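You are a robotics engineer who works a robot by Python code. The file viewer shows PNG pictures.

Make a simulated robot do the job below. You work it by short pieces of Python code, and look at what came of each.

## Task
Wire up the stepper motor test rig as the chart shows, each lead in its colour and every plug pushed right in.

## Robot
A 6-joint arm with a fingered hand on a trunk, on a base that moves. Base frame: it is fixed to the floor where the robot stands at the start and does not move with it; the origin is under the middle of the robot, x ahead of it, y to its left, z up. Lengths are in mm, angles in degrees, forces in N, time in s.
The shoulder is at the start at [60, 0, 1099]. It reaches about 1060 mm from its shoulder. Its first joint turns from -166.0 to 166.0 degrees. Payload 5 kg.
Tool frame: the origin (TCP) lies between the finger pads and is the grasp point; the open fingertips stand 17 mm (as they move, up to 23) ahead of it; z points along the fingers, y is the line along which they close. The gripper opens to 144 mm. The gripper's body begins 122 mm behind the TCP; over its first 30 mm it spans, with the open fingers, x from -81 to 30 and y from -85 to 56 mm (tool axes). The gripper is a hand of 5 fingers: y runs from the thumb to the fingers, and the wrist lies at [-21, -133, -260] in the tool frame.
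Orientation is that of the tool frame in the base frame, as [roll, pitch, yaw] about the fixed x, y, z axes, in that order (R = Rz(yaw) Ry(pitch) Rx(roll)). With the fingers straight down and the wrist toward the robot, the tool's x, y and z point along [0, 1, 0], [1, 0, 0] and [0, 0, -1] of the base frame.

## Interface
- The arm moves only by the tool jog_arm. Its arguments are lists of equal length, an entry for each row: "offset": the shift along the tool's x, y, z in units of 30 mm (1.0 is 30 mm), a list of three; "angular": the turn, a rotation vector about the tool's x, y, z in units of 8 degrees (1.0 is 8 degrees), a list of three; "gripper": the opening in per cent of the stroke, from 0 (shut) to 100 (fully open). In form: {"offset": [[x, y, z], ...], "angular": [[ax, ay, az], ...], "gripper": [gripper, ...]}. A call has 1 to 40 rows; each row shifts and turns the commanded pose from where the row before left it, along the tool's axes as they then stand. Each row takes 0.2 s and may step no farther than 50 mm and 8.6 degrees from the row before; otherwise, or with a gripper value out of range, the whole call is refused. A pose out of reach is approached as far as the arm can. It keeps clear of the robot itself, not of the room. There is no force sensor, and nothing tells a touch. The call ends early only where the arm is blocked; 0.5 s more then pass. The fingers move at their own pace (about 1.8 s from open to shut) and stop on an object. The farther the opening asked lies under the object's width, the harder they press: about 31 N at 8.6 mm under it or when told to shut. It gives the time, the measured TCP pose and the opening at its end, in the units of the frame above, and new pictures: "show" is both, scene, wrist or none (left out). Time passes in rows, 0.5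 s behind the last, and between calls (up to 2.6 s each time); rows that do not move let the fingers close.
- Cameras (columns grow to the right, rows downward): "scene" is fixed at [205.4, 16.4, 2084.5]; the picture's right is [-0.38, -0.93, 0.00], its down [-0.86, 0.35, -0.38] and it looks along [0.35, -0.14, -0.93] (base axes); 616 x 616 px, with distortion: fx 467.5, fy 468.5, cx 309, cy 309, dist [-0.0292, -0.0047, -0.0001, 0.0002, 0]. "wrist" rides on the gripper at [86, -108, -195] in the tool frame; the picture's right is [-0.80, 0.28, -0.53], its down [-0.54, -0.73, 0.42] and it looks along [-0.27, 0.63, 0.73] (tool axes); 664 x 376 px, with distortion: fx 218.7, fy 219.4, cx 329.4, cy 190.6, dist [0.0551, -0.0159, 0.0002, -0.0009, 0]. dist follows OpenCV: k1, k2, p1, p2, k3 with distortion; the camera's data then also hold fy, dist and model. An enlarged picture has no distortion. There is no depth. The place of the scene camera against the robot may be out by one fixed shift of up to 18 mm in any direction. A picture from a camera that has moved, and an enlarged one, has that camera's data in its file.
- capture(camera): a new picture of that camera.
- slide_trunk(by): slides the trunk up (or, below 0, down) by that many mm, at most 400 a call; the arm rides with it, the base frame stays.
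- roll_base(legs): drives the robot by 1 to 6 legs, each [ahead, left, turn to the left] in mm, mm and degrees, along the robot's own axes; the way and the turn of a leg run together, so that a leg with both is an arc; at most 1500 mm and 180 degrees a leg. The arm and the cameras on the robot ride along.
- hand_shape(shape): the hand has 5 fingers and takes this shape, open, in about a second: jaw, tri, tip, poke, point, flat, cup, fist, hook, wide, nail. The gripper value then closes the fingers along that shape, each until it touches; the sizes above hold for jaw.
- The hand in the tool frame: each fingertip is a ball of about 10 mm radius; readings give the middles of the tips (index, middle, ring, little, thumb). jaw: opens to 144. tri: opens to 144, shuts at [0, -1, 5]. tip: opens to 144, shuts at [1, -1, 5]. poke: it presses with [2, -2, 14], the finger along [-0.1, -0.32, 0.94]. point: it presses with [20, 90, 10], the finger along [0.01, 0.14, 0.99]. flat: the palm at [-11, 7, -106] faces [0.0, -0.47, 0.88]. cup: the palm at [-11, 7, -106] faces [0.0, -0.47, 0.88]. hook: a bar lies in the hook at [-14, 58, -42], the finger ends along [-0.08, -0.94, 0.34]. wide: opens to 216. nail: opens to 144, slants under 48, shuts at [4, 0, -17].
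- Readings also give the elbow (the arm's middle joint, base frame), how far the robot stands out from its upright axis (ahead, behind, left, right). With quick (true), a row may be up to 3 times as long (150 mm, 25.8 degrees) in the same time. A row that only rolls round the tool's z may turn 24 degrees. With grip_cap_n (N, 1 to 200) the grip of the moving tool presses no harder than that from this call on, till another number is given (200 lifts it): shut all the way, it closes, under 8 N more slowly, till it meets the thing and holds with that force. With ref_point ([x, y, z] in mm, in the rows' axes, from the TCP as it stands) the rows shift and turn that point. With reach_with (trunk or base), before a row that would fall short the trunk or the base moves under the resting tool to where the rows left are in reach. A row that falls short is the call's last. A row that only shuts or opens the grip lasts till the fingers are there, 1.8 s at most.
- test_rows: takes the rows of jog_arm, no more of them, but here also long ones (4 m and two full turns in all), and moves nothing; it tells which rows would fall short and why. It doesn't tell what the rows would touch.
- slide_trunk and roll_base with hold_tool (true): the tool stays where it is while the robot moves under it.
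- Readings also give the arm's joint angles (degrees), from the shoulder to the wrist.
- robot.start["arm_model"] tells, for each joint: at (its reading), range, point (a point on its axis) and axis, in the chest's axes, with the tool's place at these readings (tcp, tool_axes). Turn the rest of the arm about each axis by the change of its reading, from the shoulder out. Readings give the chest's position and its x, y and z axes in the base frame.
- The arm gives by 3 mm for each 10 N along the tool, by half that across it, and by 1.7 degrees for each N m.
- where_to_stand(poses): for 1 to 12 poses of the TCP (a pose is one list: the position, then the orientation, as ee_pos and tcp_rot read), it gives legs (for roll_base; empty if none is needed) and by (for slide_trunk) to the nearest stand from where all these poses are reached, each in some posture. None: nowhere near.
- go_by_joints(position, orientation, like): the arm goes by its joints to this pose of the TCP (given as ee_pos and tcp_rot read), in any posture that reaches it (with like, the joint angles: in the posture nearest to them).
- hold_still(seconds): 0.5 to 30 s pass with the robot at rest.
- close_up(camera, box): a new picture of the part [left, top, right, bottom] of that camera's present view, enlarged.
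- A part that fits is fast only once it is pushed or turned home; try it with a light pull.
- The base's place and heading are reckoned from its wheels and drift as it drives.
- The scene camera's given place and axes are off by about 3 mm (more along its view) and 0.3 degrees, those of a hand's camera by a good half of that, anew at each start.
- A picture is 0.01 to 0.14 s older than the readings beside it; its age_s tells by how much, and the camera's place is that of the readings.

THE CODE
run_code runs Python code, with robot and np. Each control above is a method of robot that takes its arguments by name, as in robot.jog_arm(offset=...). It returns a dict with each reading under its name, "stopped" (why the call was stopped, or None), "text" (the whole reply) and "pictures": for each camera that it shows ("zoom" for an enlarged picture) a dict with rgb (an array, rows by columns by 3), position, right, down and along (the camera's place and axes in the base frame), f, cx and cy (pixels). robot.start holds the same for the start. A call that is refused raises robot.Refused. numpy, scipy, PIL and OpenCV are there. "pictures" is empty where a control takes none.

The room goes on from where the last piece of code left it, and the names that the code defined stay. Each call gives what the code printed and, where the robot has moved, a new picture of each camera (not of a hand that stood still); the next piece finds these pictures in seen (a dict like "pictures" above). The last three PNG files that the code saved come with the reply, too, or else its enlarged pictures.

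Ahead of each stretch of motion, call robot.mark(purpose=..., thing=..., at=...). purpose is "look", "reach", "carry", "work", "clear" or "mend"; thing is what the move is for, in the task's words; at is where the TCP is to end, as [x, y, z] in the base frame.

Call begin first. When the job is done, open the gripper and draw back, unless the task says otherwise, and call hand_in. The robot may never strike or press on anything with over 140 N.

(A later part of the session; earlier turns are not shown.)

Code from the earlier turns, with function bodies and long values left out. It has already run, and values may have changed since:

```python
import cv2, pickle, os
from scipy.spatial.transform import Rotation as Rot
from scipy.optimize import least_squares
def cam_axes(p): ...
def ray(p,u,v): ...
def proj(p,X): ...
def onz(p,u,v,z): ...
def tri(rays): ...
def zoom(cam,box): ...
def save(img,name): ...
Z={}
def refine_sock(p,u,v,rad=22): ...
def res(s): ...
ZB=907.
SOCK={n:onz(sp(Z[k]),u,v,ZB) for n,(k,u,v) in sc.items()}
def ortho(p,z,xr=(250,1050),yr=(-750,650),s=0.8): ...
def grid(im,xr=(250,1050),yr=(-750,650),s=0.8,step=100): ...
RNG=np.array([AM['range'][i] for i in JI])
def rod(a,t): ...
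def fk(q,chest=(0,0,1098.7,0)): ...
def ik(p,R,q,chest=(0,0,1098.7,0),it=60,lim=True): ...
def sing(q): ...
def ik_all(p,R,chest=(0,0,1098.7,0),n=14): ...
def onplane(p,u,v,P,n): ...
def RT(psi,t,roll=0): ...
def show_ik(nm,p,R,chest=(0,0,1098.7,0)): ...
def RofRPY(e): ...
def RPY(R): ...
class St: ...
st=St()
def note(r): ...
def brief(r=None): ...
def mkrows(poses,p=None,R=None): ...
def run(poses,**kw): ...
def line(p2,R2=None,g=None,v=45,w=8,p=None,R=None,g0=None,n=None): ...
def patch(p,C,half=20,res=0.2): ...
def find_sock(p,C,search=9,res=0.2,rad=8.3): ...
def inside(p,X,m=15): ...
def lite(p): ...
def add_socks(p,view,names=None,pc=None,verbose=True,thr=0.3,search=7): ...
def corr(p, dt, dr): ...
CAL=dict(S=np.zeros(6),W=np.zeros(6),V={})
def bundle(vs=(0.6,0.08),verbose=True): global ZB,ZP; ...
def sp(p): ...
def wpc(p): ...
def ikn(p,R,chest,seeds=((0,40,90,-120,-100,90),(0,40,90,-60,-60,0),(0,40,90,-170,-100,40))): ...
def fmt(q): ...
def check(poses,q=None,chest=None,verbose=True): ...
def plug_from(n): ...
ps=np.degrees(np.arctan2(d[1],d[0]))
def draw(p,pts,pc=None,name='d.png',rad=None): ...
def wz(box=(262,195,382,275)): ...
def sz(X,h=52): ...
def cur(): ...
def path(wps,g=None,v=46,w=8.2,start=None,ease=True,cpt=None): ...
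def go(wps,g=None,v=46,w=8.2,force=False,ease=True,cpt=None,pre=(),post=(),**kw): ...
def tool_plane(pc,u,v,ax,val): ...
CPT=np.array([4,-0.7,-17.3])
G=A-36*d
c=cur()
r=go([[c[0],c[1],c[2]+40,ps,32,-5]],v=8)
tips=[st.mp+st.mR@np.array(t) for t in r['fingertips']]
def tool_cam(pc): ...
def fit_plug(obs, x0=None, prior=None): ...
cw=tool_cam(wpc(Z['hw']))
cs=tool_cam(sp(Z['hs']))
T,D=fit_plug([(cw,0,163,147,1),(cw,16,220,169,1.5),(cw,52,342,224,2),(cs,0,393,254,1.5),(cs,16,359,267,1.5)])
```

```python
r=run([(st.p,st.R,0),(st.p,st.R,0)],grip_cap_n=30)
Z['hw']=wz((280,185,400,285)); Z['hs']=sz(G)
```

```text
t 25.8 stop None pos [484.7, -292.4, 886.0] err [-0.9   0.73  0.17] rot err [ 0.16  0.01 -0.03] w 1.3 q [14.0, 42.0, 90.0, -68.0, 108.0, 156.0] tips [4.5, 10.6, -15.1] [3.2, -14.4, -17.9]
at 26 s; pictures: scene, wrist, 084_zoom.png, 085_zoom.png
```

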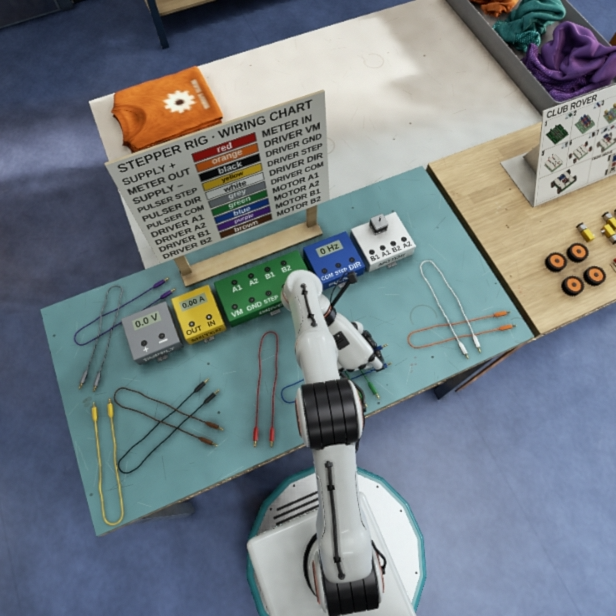

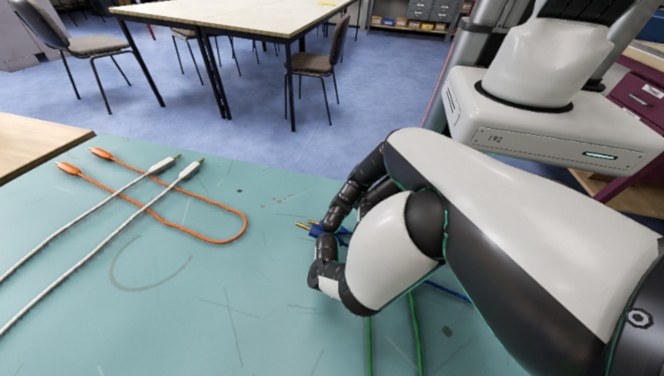

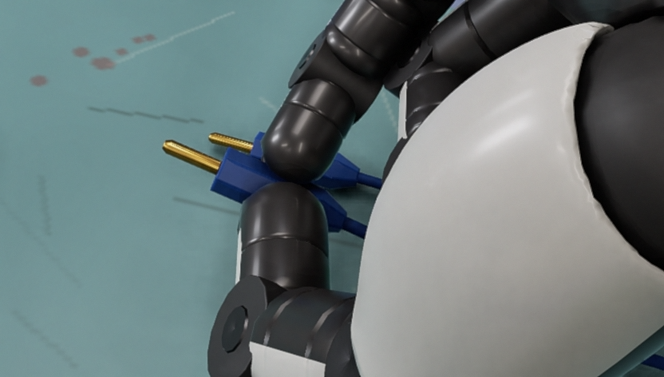

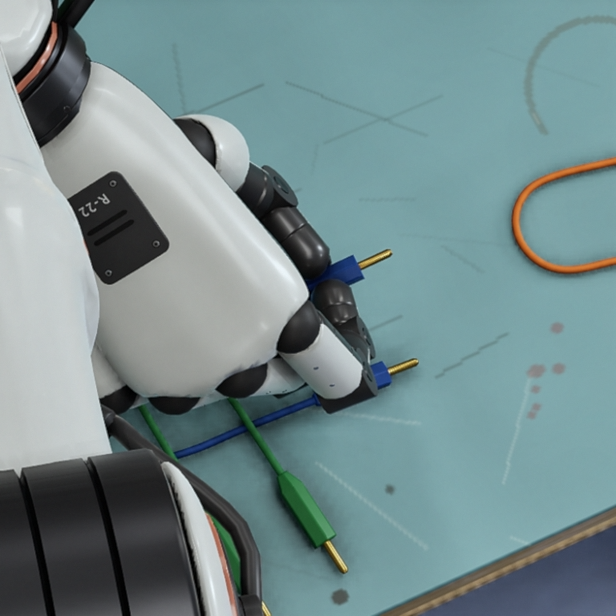

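```python
cw=tool_cam(wpc(Z['hw'])); cs=tool_cam(sp(Z['hs']))
T,D=fit_plug([(cw,0,163,145,1),(cw,16,220,167,1.5),(cw,52,343,225,2),(cs,0,392,252,1.5),(cs,16,358,266,1.5)])
camp=np.array(Z['hw']['position'])
Z['cam']=sz(camp,52)
c=Z['hw']
draw(Z['cam'],[camp,camp+20*c['right'],camp+20*c['down'],camp-20*c['along'],camp+20*st.mR[:,0]],sp(Z['cam']),'d1.png')
print(proj(sp(Z['cam']),[camp,camp+20*c['right'],camp+20*c['down'],camp-20*c['along'],camp+20*st.mR[:,0]]))
```

```text
tip [37.45 -2.24 -0.83] a 17.9 b 1.5 sd [0.28 0.41 0.8  3.05 1.61] cost 9.8 grip at s=36.8 axis pt [  2.4   -3.21 -12.12]
[[308.79 310.82]
 [270.33 336.81]
 [282.11 301.86]
 [291.15 268.84]
 [349.53 283.83]]
at 26 s; pictures: d1.png
```

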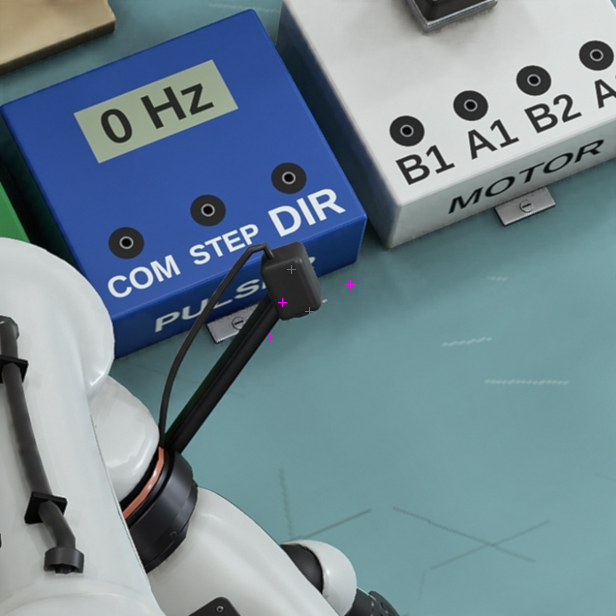

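```python
print({n:SOCK[n] for n in ['A1','A2','B1','B2']})
S=SOCK['A2']
for mid in ([[540,-250,990,-100,-10],[660,-160,1030,-135,-55]],[[540,-250,990,-92,-25],[660,-160,1030,-120,-68]],[[540,-250,990,-125,15],[660,-160,1030,-165,-30]]):
  for pe in (-180,-165,-195):
    wps=mid+[[S[0]-4,S[1],ZB+37+45,pe,-72]]
    poses,end=path(wps); check(poses)
```

```text
{'A1': array([817.27,  -4.75, 901.51]), 'A2': array([818.73, -54.77, 901.51]), 'B1': array([ 820.17, -104.77,  901.51]), 'B2': array([ 821.61, -154.78,  901.51])}
rows 20 ok False maxerr 0.0 min [ 15.  38.  52. -66.  68.  84.] max [ 34.  52.  98.  85. 169. 152.] end [ 19.  38.  98.  85.  68. 126.] sing 17 maxstep 16
rows 18 ok False maxerr 0.0 min [ 15.  39.  53. -66.  84.  86.] max [ 34.  51.  89.  64. 168. 151.] end [ 23.  46.  84.  64.  84. 129.] sing 18 maxstep 16
rows 22 ok False maxerr 0.0 min [ 14.  33.  52. -66.  55.  83.] max [ 34.  52. 107. 112. 169. 152.] end [ 14.  33. 107. 112.  55. 118.] sing 16 maxstep 16
rows 22 ok False maxerr 70.3 min [ 15.  38.  47. -84.  68.  54.] max [ 35.  60.  98.  85. 179. 152.] end [ 19.  38.  98.  85.  68. 126.] sing 1 maxstep 31
rows 21 ok False maxerr 73.3 min [ 15.  38.  46. -70.  84.  67.] max [ 35.  61.  90.  64. 171. 152.] end [ 23.  46.  84.  64.  84. 129.] sing 16 maxstep 29
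rows 24 ok False maxerr 68.8 min [ 14.  33.  45. -79.  55.  59.] max [ 35.  62. 107. 112. 176. 152.] end [ 14.  33. 107. 112.  55. 118.] sing 6 maxstep 27
rows 19 ok False maxerr 0.0 min [ 15.  30.  57. -67.  67. 126.] max [ 30.  48.  98.  85. 147. 171.] end [ 19.  38.  98.  85.  68. 126.] sing 46 maxstep 14
rows 19 ok False maxerr 0.0 min [ 15.  33.  57. -67.  83. 129.] max [ 31.  48.  87.  64. 147. 173.] end [ 23.  46.  84.  64.  84. 129.] sing 46 maxstep 12
rows 20 ok False maxerr 0.0 min [ 14.  27.  57. -67.  54. 118.] max [ 30.  48. 107. 112. 147. 172.] end [ 14.  33. 107. 112.  55. 118.] sing 46 maxstep 19
at 26 s; pictures: none, as the robot has not moved
```

```python
def margin(poses,q=None,chest=None):
    q=st.q.copy() if q is None else np.array(q,float); chest=chest or st.chest; m=1e9; sg=1e9; stp=0
    for p,R,g in poses:
        q2,e=ik(p,R,q,chest,lim=False,it=25)
        if e>0.5: return -100,q2
        stp=max(stp,np.abs(q2-q).max()); q=q2
        m=min(m,(q-RNG[:,0]).min(),(RNG[:,1]-q).min()); sg=min(sg,sing(q))
    return min(m,sg/3,(32-stp)),q
def plan(mids,end,start=None,q=None,chest=None,g=None,verbose=True,tmax=34):
    # mids: positions only; the turn order is searched
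    s0=cur() if start is None else np.array(start,float); end=np.array(list(end)+[0]*(6-len(end)),float)
    P=np.array([s0[:3]]+[m[:3] for m in mids]+[end[:3]],float); L=np.r_[0,np.cumsum(np.linalg.norm(np.diff(P,axis=0),axis=1))]; f=L[1:-1]/L[-1]
    best=None
    for gp,gt in [(1,1),(0.7,1),(1,0.7),(1,1.4),(1.4,1),(0.7,1.4),(1.4,0.7),(0.5,1.4),(1.8,0.6),(0.5,2),(0.6,0.6),(2.5,0.5)]:
        wps=[]
        for m,fi in zip(mids,f):
            if len(m)>3: wps.append(list(m)); continue
            wps.append(list(m)+[s0[3]+(end[3]-s0[3])*fi**gp,s0[4]+(end[4]-s0[4])*fi**gt,s0[5]+(end[5]-s0[5])*fi])
        wps.append(list(end))
        poses,_=path(wps,g,start=start); m,qe=margin(poses,q,chest); sc_=min(m,10)-0.3*len(poses)
        if best is None or sc_>best[0]: best=(sc_,m,wps,len(poses),(gp,gt),qe)
        if m>=10: break
    if verbose: print('margin %.1f rows %d'%(best[1],best[3]),best[4],'q end',best[5].round())
    return best[2] if best[1]>2 else None
wps=plan([[540,-250,985],[660,-160,1030]],[S[0]-4,S[1],ZB+37+45,-180,-72]); print(np.array(wps))
r=go(wps)
Z['hw']=wz((280,185,400,285)); Z['hs']=sz(cur()[:3])
```

```text
margin 10.2 rows 19 (0.7, 1) q end [ 19.  38.  98.  85.  68. 126.]
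[[ 540.   -250.    985.   -123.08    8.06   -3.85]
 [ 660.   -160.   1030.   -151.56  -27.82   -2.12]
 [ 814.73  -54.77  983.51 -180.    -72.      0.  ]]
t 30.2 stop None pos [830.5, -53.7, 981.8] err [-1.92  0.37 -0.17] rot err [-0.03  0.2   0.  ] w 0.0 q [19.0, 38.0, 98.0, 85.0, 67.0, 127.0] tips [5.8, 9.3, -15.2] [3.5, -13.3, -17.3]
at 31 s; pictures: scene, wrist, 089_zoom.png, 090_zoom.png
```

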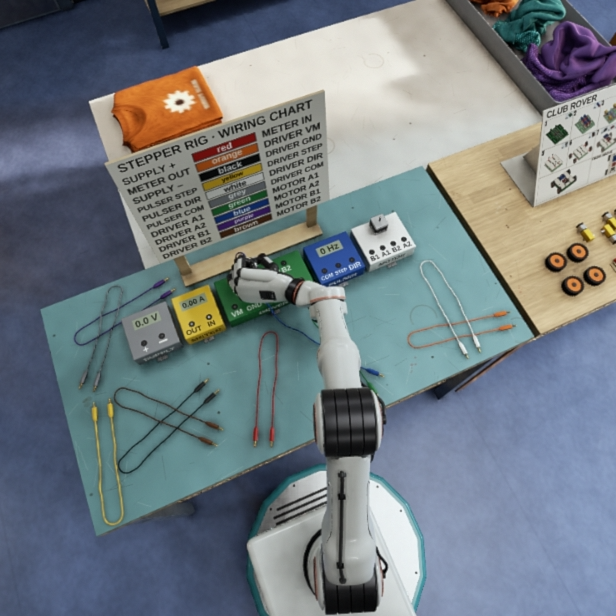

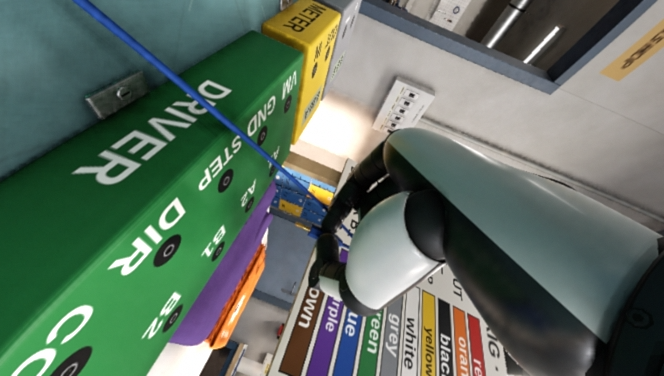

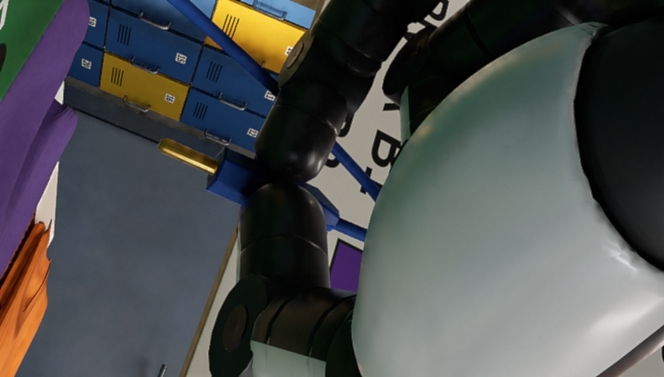

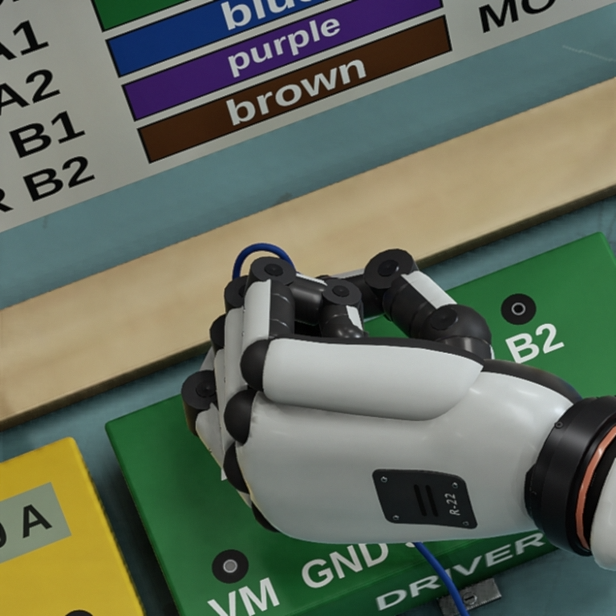

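```python
Z['s1']=zoom('scene',[240,290,400,450])
Z['ws']=zoom('wrist',[140,80,330,340])
Z['ws2']=zoom('wrist',[215,165,335,250])
for k in ('ws','ws2'):
    for n in ['A1','A2','B1','B2','VM','GND','STEP','DIR','COM']:
        if inside(wpc(Z[k]),SOCK[n]):
            X,s,uv=find_sock(wpc(Z[k]),SOCK[n],9); print(k,n,(X-SOCK[n])[:2],round(s,2),uv)
```

```text
ws A1 [-4.71 -3.79] 0.27 [382.81 130.6 ]
ws A2 [-4.74 -2.49] 0.53 [349.47 181.18]
ws B1 [-4.59 -1.62] 0.69 [305.08 248.64]
ws B2 [-4.47 -0.95] 0.76 [243.41 342.32]
ws VM [-3.84 -3.93] 0.46 [405.57  34.48]
ws GND [-3.8  -2.84] 0.68 [368.17  80.73]
ws STEP [-3.72 -1.94] 0.89 [315.2  146.36]
ws DIR [-3.65 -1.12] 1.04 [234.64 246.2 ]
ws2 A1 [-4.56 -3.17] 0.33 [318.32  20.57]
ws2 A2 [-4.37 -2.29] 0.86 [217.2 174.5]
ws2 STEP [-3.41 -1.79] 1.05 [114.16  69.9 ]
at 31 s; pictures: 092_zoom.png, 093_zoom.png, 094_zoom.png
```

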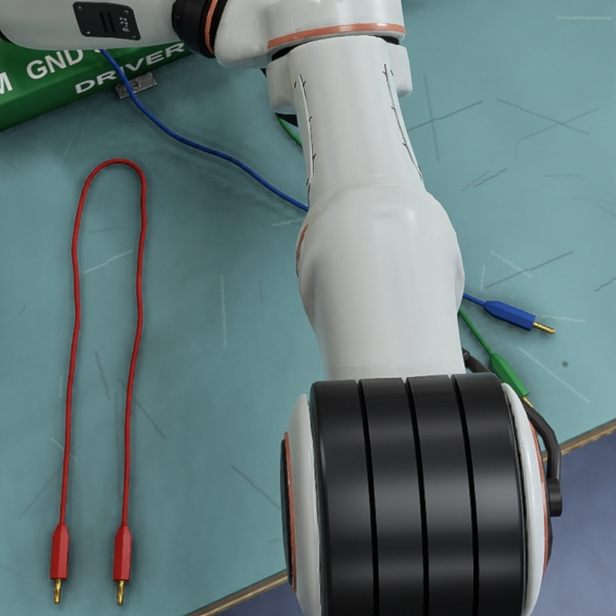

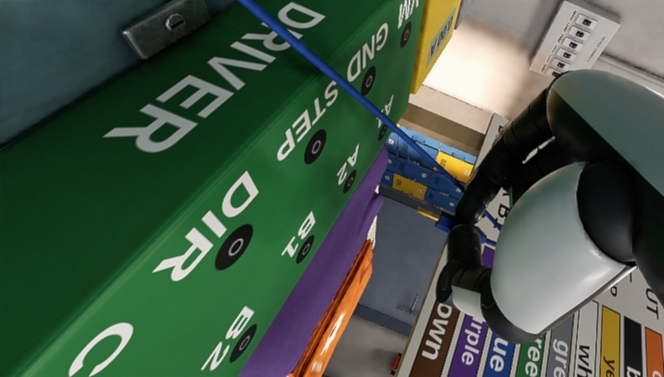

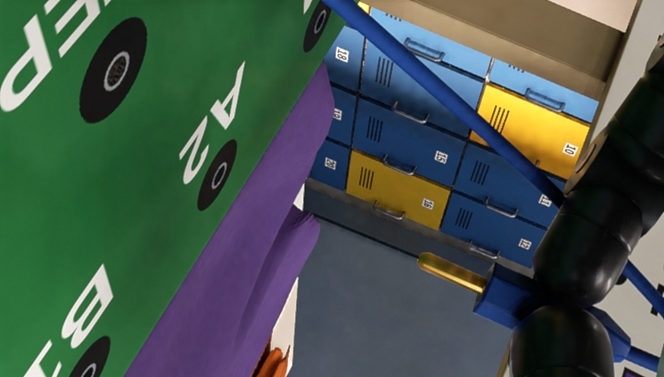

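```python
Z['ws3']=zoom('wrist',[20,200,260,376])
for k in ('ws','ws2','ws3'): add_socks(Z[k],'w4',names=['A1','A2','B1','B2','VM','GND','STEP','DIR','COM'],pc=wpc(Z[k]),thr=0.45,search=9)
bundle(vs=(1.0,0.2))
print({n:SOCK[n] for n in ['A1','A2','B1','B2']})
print(np.linalg.norm(SOCK['VM']-SOCK['COM'])/4,np.linalg.norm(SOCK['MB1']-SOCK['MA2'])/3,np.linalg.norm(SOCK['PCOM']-SOCK['PDIR'])/2)
Z['pin']=zoom('wrist',[280,200,360,250])
```

```text
w4 A1 [-4.71 -3.79] 0.27; w4 A2 [-4.74 -2.49] 0.53; w4 B1 [-4.59 -1.62] 0.69; w4 B2 [-4.47 -0.95] 0.76; w4 VM [-3.84 -3.93] 0.46; w4 GND [-3.8  -2.84] 0.68; w4 STEP [-3.72 -1.94] 0.89; w4 DIR [-3.65 -1.12] 1.04; 
w4 A1 [-4.56 -3.17] 0.33; w4 A2 [-4.37 -2.29] 0.86; w4 STEP [-3.41 -1.79] 1.05; 
w4 B1 [-4.62 -1.55] 0.85; w4 B2 [-4.42 -0.88] 0.87; w4 DIR [-3.59 -1.06] 1.1; w4 COM [-9. -9.] 0.17; 
S 6 rms px 0.13; S 9 rms px 0.05; S 7 rms px 0.03; w1 10 rms px 0.04; w1 8 rms px 0.05; w2 9 rms px 0.08; w2 7 rms px 0.39; S 2 rms px 0.31; S 4 rms px 0.34; S 4 rms px 0.98; S 4 rms px 0.00; S 4 rms px 0.49; w1 4 rms px 0.59; w2 6 rms px 0.31; w2 3 rms px 0.80; w3 2 rms px 0.45; w3 4 rms px 0.36; w4 7 rms px 0.10; w4 2 rms px 0.24; w4 3 rms px 0.08; 
S [-2.77 -8.53 -1.4   0.09  0.09  0.04] [3.53 4.39 2.25 0.2  0.16 0.12] 
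W [ 0.26 -0.88  2.81  0.02  0.02 -0.09] [0.93 0.89 0.93 0.11 0.1  0.11] 
ZB,ZP [900.61 855.52] [1.29 1.43] cost 9.275659352059911
w1 [-0.02  0.08 -0.24  0.01 -0.04  0.  ]
w2 [ 0.11 -0.24  0.35 -0.06 -0.07 -0.12]
w3 [ 0.02 -0.32  0.47  0.04  0.1  -0.06]
w4 [-0.01  0.18  0.19  0.04  0.03  0.05]
{'A1': array([816.74,  -5.42, 900.61]), 'A2': array([818.23, -55.4 , 900.61]), 'B1': array([ 819.59, -105.34,  900.61]), 'B2': array([ 821.03, -155.34,  900.61])}
49.9836362655582 34.99496357914302 43.397604312459826
at 31 s; pictures: 095_zoom.png, 096_zoom.png
```

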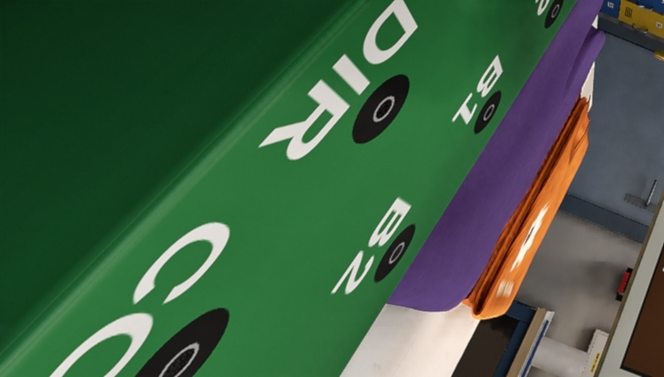

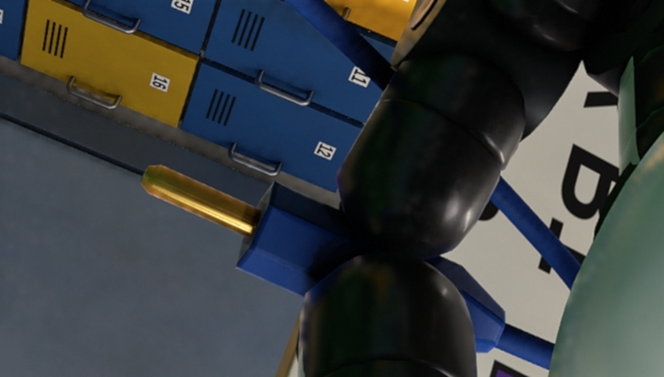

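```python
oldW=np.array([0.65,-1.49,1.89,0.01,0,-0.11]); oldS=np.array([-2.89,-8.96,-3.2,0.1,0.07,0.02])
dW=CAL['W']-oldW; dS=CAL['S']-oldS
cw2=corr(cw,dW[:3],dW[3:]); cs2=corr(cs,dS[:3],dS[3:])
T1,D1=fit_plug([(cw2,0,163,145,1),(cw2,16,220,167,1.5),(cw2,52,343,225,2),(cs2,0,392,252,1.5),(cs2,16,358,266,1.5)])
cp=tool_cam(wpc(Z['pin'])); print(cp['f'])
T,D=fit_plug([(cp,0,143,177,1),(cp,16,257,222,2),(cp,52,497,332,3)],prior=lambda x,d:np.array([(x[1]-T1[1])/0.5,(x[4]-np.degrees(np.arcsin(D1[1])))/1.5]))
T_,D_=fit_plug([(cp,0,143,177,1),(cp,16,257,222,2),(cp,52,497,332,3)],prior=lambda x,d:np.array([(x[4]-0)/1.5]))
print('pin world',st.mp+st.mR@T,st.mR@D,SOCK['A2'])
```

```text
tip [37.1  -2.07  0.42] a 17.9 b 1.5 sd [0.28 0.41 0.8  3.06 1.61] cost 10.7 grip at s=36.9 axis pt [  2.    -3.06 -10.91]
1660.0
tip [34.9  -1.87 -0.94] a 14.7 b -0.6 sd [0.27 0.47 0.91 1.79 0.91] cost 3.6 grip at s=34.1 axis pt [ 1.97 -1.52 -9.6 ]
tip [34.6  -1.32  0.08] a 14.8 b -0.6 sd [0.72 1.4  2.6  2.73 1.36] cost 2.4 grip at s=34.0 axis pt [ 1.7  -0.94 -8.63]
pin world [818.71 -55.59 948.94] [-0.06 -0.01 -1.  ] [818.23 -55.4  900.61]
at 31 s; pictures: none, as the robot has not moved
```

```python
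ch=tool_cam(wpc(Z['hw']))
print(ch['f'],ch['cx'],ch['cy'],cw2['f'],cw2['cx'],cw2['cy'])
print(ch['position'],cw2['position'],cp['position']); print(cam_axes(ch)*100,cam_axes(cw2)*100)
print(proj(ch,[T,T-16*D,T-52*D]),proj(ch,[T1,T1-16*D1,T1-52*D1]),proj(cw2,[T1,T1-16*D1,T1-52*D1]),proj(cs2,[T1,T1-16*D1,T1-52*D1]))
im=cv2.resize(Z['hw']['rgb'][110:260,130:400],None,fx=3,fy=3,interpolation=cv2.INTER_CUBIC); save(np.clip(im*1.8,0,255).astype(np.uint8),'d1.png')
```

```text
834.0 291.8 21.4 834.0 291.8 21.4
[  83.66 -105.2  -193.01] [  87.33 -107.63 -193.65] [  83.75 -105.2  -192.98]
[[-79.53  28.66 -53.43]
 [-54.44 -72.53  42.13]
 [-26.68  62.6   73.28]] [[-79.6   28.43 -53.45]
 [-54.32 -72.52  42.32]
 [-26.72  62.72  73.16]]
[[161.12 145.61]
 [217.01 169.93]
 [340.46 223.65]] [[151.62 143.61]
 [207.39 168.37]
 [332.51 223.93]] [[164.86 145.06]
 [219.95 169.38]
 [343.51 223.95]] [[395.06 250.05]
 [362.19 264.24]
 [288.54 296.04]]
at 31 s; pictures: d1.png
```

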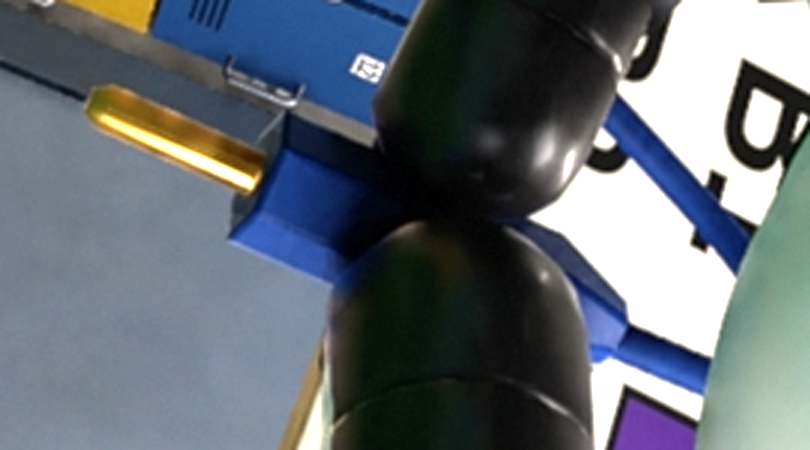

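```python
C0=np.array([86.,-108,-195]); 
M0=np.array([[-79.56,28.55,-53.44],[-54.38,-72.52,42.22],[-26.70,62.66,73.22]])/100
M0=(M0.T@Rot.from_rotvec(-np.radians(CAL['W'][3:])).as_matrix()).T
U,_,Vt=np.linalg.svd(M0);M0=U@Vt
def hand_from(pw):
    R=cam_axes(pw).T@M0; return np.array(pw['position'])-R@C0,R
def use(pw):
    st.mp,st.mR=hand_from(pw)
# the earlier two-view fit, referred to the camera
raw=corr(cw,-oldW[:3],-oldW[3:]); keep=(st.mp,st.mR); use(raw)
T1,D1=fit_plug([(tool_cam(cw2),0,163,145,1),(tool_cam(cw2),16,220,167,1.5),(tool_cam(cw2),52,343,225,2),(tool_cam(cs2),0,392,252,1.5),(tool_cam(cs2),16,358,266,1.5)])
use(Z['pin']); print('hand',st.mp,'cmd',st.p,np.degrees(Rot.from_matrix(st.mR@st.R.T).as_rotvec()))
cp=tool_cam(wpc(Z['pin']))
T,D=fit_plug([(cp,0,143,177,1),(cp,16,257,222,2),(cp,52,497,332,3)],prior=lambda x,d:np.array([(x[1]-T1[1])/0.5,(x[4]-np.degrees(np.arcsin(D1[1])))/1.5]))
print('pin world',st.mp+st.mR@T,st.mR@D,SOCK['A2'])
```

```text
tip [35.32 -0.13  0.71] a 17.9 b 1.5 sd [0.28 0.41 0.8  3.06 1.61] cost 10.7 grip at s=35.3 axis pt [  1.7   -1.05 -10.16]
hand [831.58 -53.53 983.3 ] cmd [832.42 -54.07 981.97] [-0.08  0.18 -0.04]
tip [35.74 -0.21  1.84] a 17.7 b 0.9 sd [0.27 0.46 0.88 2.1  1.06] cost 2.9 grip at s=36.1 axis pt [ 1.39 -0.78 -9.1 ]
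pin world [822.17 -53.78 948.77] [-0.01  0.01 -1.  ] [818.23 -55.4  900.61]
at 31 s; pictures: none, as the robot has not moved
```

```python
def shift(dv,g=None,v=15,**kw):
    c=cur(); c[:3]+=np.array(dv,float); return go([c],g=g,v=v,**kw)
S=SOCK['A2']; P=st.mp+st.mR@T; dv=S+[0,0,4]-P
c=cur(); m=c.copy(); m[:3]+=dv*[1,1,0.5]; e=c.copy(); e[:3]+=dv
r=go([m,e],v=14)
Z['pin']=zoom('wrist',[270,195,360,250]); Z['ws']=zoom('wrist',[200,130,340,320])
use(Z['pin']); print('pin world',st.mp+st.mR@T-S,st.mR@D)
draw(Z['pin'],[S,st.mp+st.mR@T],wpc(Z['pin']),None); print(proj(wpc(Z['pin']),[S,st.mp+st.mR@T]))
```

```text
t 32.1 stop None pos [827.4, -56.0, 938.5] err [-1.08 -0.31  0.69] rot err [-0.03  0.2   0.  ] w 0.0 q [20.0, 42.0, 98.0, 87.0, 69.0, 121.0] tips [4.6, 9.3, -15.3] [1.4, -14.5, -16.1]
pin world [ 0.21 -1.65  3.21] [-0.01  0.01 -1.  ]
[[179.47 176.83]
 [195.08 194.9 ]]
at 32 s; pictures: scene, wrist, 098_zoom.png, 099_zoom.png
```

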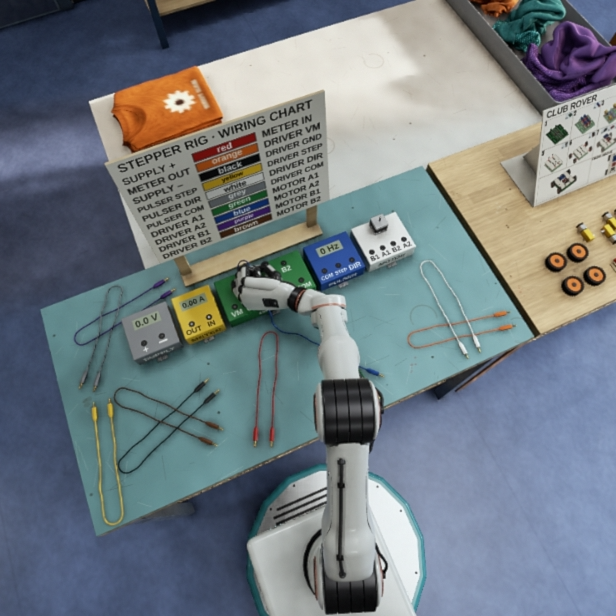

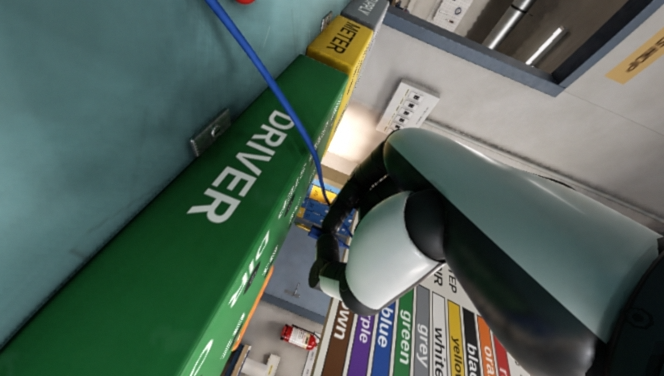

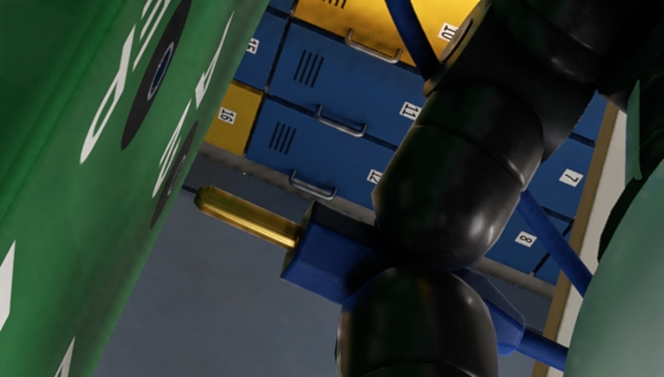

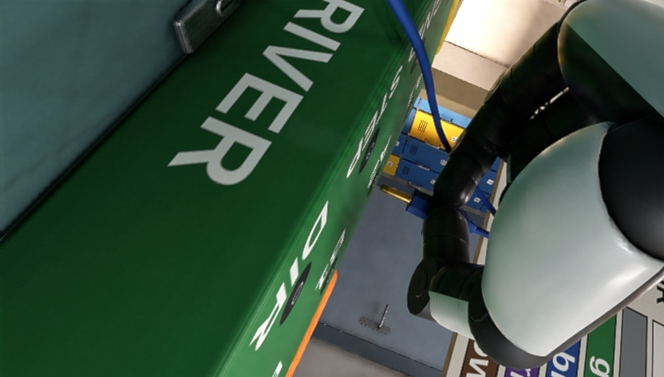

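```python
robot.mark(purpose='work',thing='push the blue plug into DRIVER A2',at=[828,-55,917])
c=cur(); m=c.copy(); m[:3]+=[-0.3,1.35,-2]; e=c.copy(); e[:3]+=[-0.3,1.35,-9]
r=go([m,e],v=2.5,ease=False)
Z['pin']=zoom('wrist',[270,195,360,250])
use(Z['pin']); print('pin world',st.mp+st.mR@T-S,st.mR@D,'hand-cmd',st.mp-st.p)
print(proj(wpc(Z['pin']),[S,st.mp+st.mR@T]))
```

```text
t 33.4 stop None pos [828.5, -52.2, 932.2] err [0.32 2.14 3.39] rot err [-0.19  0.1  -0.07] w 0.0 q [19.0, 43.0, 98.0, 88.0, 69.0, 120.0] tips [7.3, 8.3, -14.4] [1.4, -14.5, -16.1]
pin world [ 0.65 -0.08 -5.57] [-0.01  0.01 -1.  ] hand-cmd [ 0.09 -0.85  0.77]
[[230.94 206.97]
 [195.08 194.9 ]]
at 34 s; pictures: scene, wrist, 102_zoom.png
```

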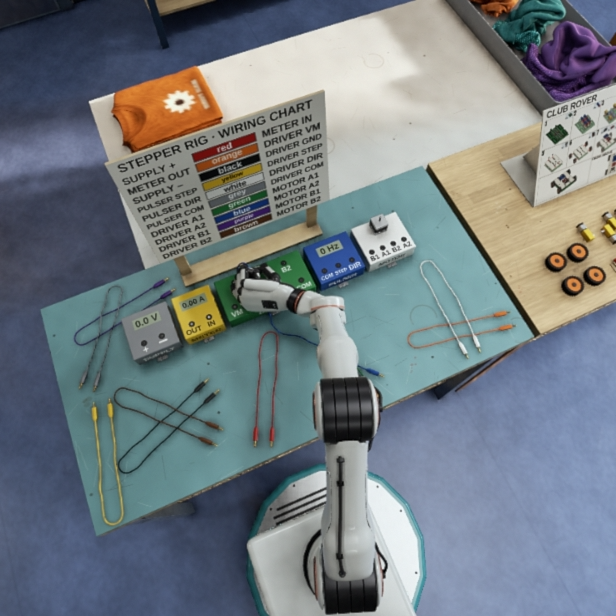

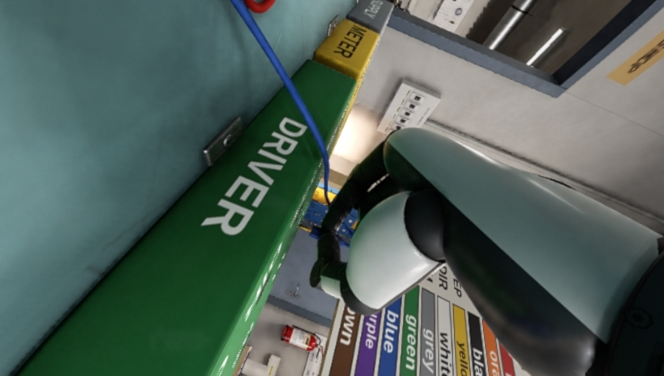

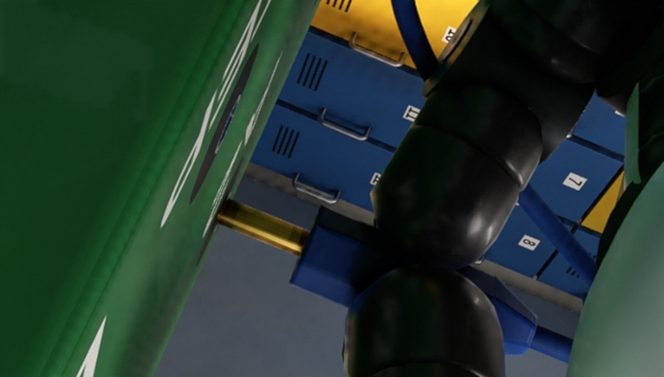

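```python
r=shift([0,0,-13],v=3,ease=False)
Z['pin']=zoom('wrist',[270,195,360,250])
use(Z['pin']); print('pin world',st.mp+st.mR@T-S,st.mR@D,'hand-cmd',st.mp-st.p)
print(proj(wpc(Z['pin']),[S,st.mp+st.mR@T]))
```

```text
t 35.2 stop None pos [827.5, -54.4, 922.1] err [-0.68 -0.06  6.29] rot err [ 0.06 -0.   -0.11] w 0.0 q [20.0, 45.0, 98.0, 88.0, 70.0, 119.0] tips [5.4, 8.6, -13.4] [1.1, -12.7, -16.4]
pin world [  0.34   1.07 -14.39] [-0.    0.02 -1.  ] hand-cmd [-0.34  0.2   4.98]
[[283.27 237.33]
 [195.08 194.9 ]]
at 35 s; pictures: scene, wrist, 105_zoom.png
```

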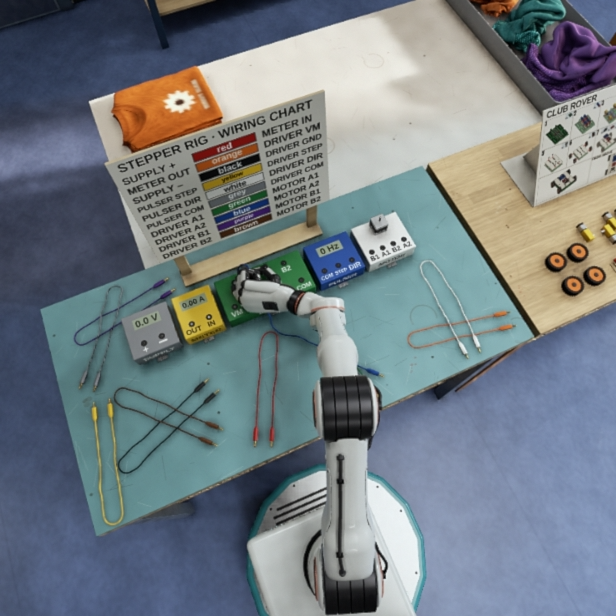

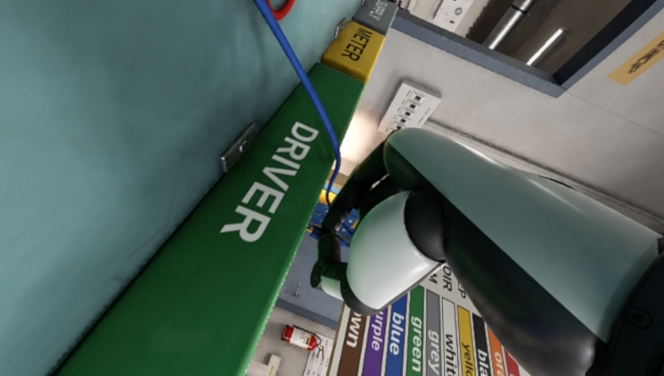

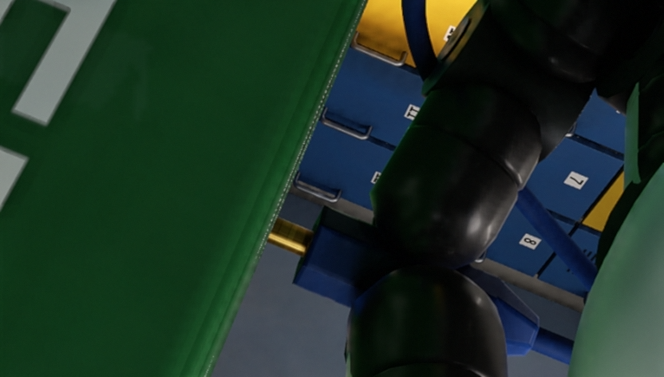

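```python
r=shift([0,-0.3,-7],v=2.5,ease=False)
Z['pin']=zoom('wrist',[270,195,360,250])
use(Z['pin']); print('pin world',st.mp+st.mR@T-S,st.mR@D,'hand-cmd',st.mp-st.p,'cam',wpc(Z['pin'])['position'])
print(proj(wpc(Z['pin']),[S,st.mp+st.mR@T]))
```

```text
t 35.9 stop None pos [828.1, -54.3, 914.8] err [-0.08  0.34  5.99] rot err [ 0.06 -0.1  -0.11] w 0.0 q [20.0, 45.0, 97.0, 88.0, 70.0, 118.0] tips [5.1, 10.4, -13.9] [1.1, -12.7, -16.4]
pin world [  1.22   0.31 -19.44] [-0.    0.02 -1.  ] hand-cmd [ 0.51 -0.23  6.94] cam [ 618.22 -160.23  893.88]
[[317.89 243.65]
 [195.08 194.9 ]]
at 36 s; pictures: scene, wrist, 108_zoom.png
```

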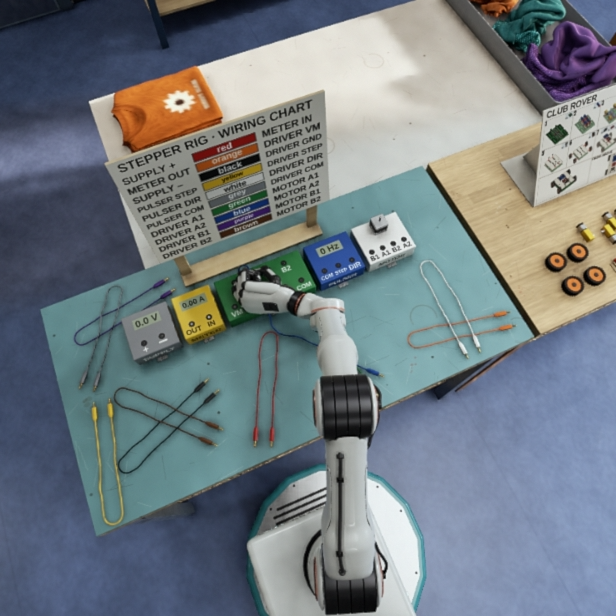

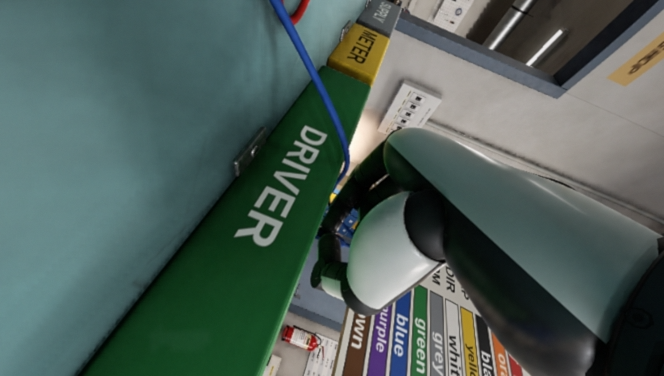

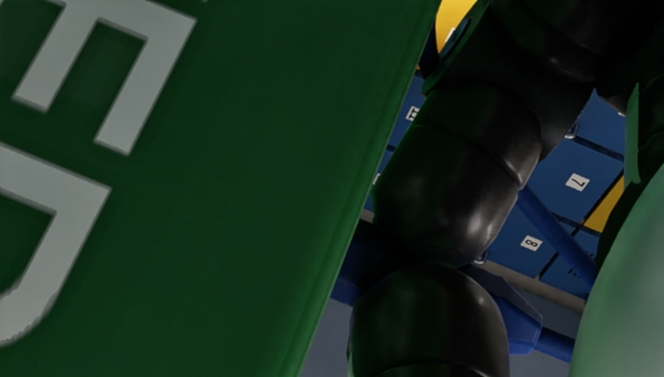

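```python
def zat(pc,u,v,S):
    o,d=ray(pc,u,v); k=((S[:2]-o[:2])@d[:2])/(d[:2]@d[:2]); X=o+k*d; return X-S
print('rear before',zat(wpc(Z['pin']),535,338,S))
r=shift([-0.3,0,-3],v=1.5,ease=False)
Z['pin']=zoom('wrist',[270,195,360,250])
use(Z['pin']); print('pin world',st.mp+st.mR@T-S,st.mR@D,'hand-cmd',st.mp-st.p,'cam',wpc(Z['pin'])['position'])
print('rear after',zat(wpc(Z['pin']),535,338,S))
```

```text
rear before [ 0.27 -0.51 34.94]
t 36.6 stop None pos [828.1, -54.4, 914.4] err [0.22 0.24 8.59] rot err [ 0.06 -0.1  -0.21] w 0.0 q [20.0, 46.0, 97.0, 89.0, 70.0, 118.0] tips [5.1, 10.4, -13.9] [0.7, -12.8, -17.3]
pin world [  0.56   0.38 -19.72] [-0.    0.02 -1.  ] hand-cmd [ 0.1  -0.18  9.67] cam [ 617.42 -159.93  893.28]
rear after [ 0.09 -0.17 34.77]
at 37 s; pictures: scene, wrist, 111_zoom.png
```

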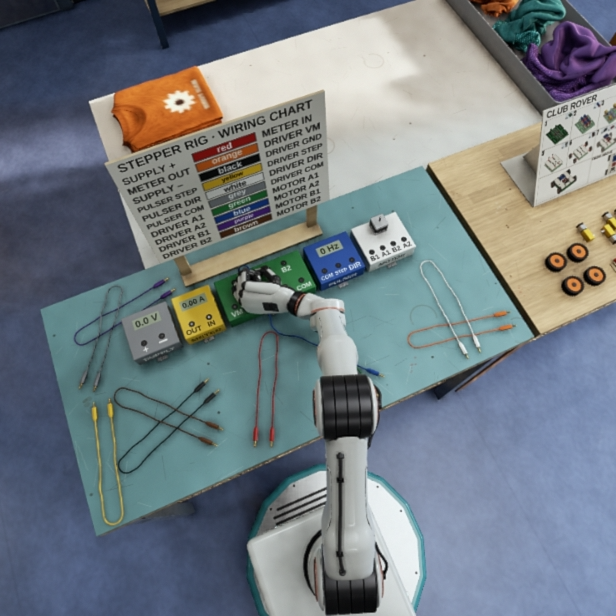

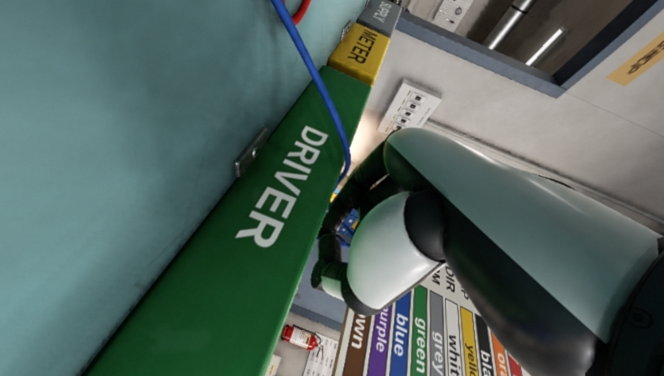

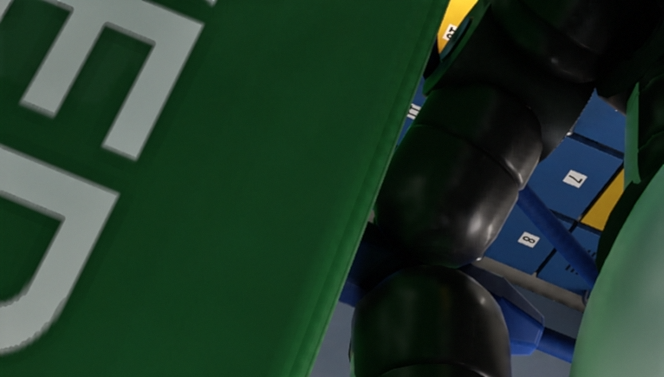

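```python
r=shift([0,0,11.5],v=6,ease=False)
Z['pin']=zoom('wrist',[270,195,360,250])
use(Z['pin']); print('pin world',st.mp+st.mR@T-S,'hand-cmd',st.mp-st.p)
Z['hs']=sz(cur()[:3]+[-40,0,0],60)
xr=(680,880);yr=(-190,60)
im=ortho(sp(Z['hs']),921,xr,yr,3); 
for n in ['A1','A2','B1','B2','VM','GND','STEP','DIR']:
    cv2.circle(im,(int((yr[1]-SOCK[n][1])*3),int((xr[1]-SOCK[n][0])*3)),18,(255,0,255),1)
save(im,'d1.png'); save(Z['pin']['rgb'],'d2.png')
```

```text
t 37.4 stop None pos [827.8, -54.4, 914.7] err [-0.08  0.24 -2.61] rot err [-0.06  0.2  -0.09] w 0.0 q [20.0, 45.0, 98.0, 88.0, 70.0, 119.0] tips [5.1, 10.4, -13.9] [0.8, -12.7, -17.3]
pin world [ -0.23  -0.02 -20.26] hand-cmd [-0.47 -0.54 -2.43]
at 37 s; pictures: scene, wrist, d1.png, d2.png
```

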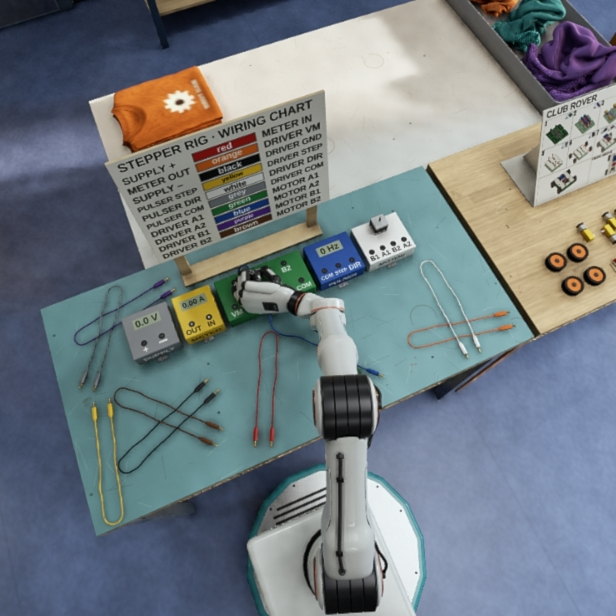

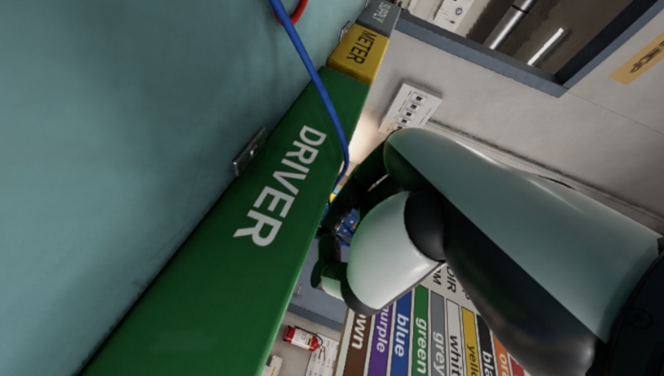

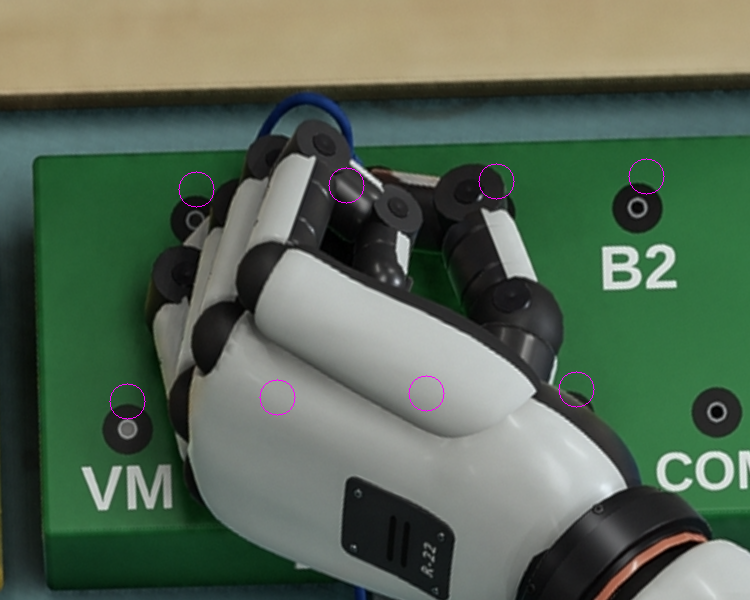

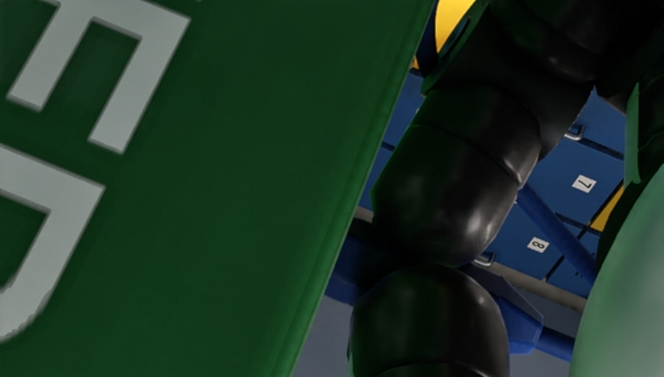

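```python
robot.mark(purpose='clear',thing='blue plug in DRIVER A2',at=[720,-75,990])
c=cur(); c0=c.copy(); c0[2]-=1.5
poses,_=path([c0],g=17); poses+=[(poses[-1][0],poses[-1][1],17)]
p2,end=path([c0+[-22,0,3,0,0,0],c0+[-60,-5,30,0,0,0],c0+[-110,-20,75,0,8,0]],g=17,start=c0,v=30)
r=run(poses+p2); st.psi,st.t,st.roll=end[3:]
Z['a']=zoom('wrist',[200,120,380,330]); Z['s1']=zoom('scene',[220,240,420,440])
```

```text
t 39.5 stop None pos [717.0, -74.5, 986.9] err [-0.49  0.14 -1.46] rot err [-0.04  0.   -0.19] w 25.4 q [26.0, 24.0, 115.0, 75.0, 69.0, 132.0] tips [2.4, 23.2, -15.7] [3.4, -23.3, -18.6]
at 39 s; pictures: scene, wrist, 118_zoom.png, 119_zoom.png
```

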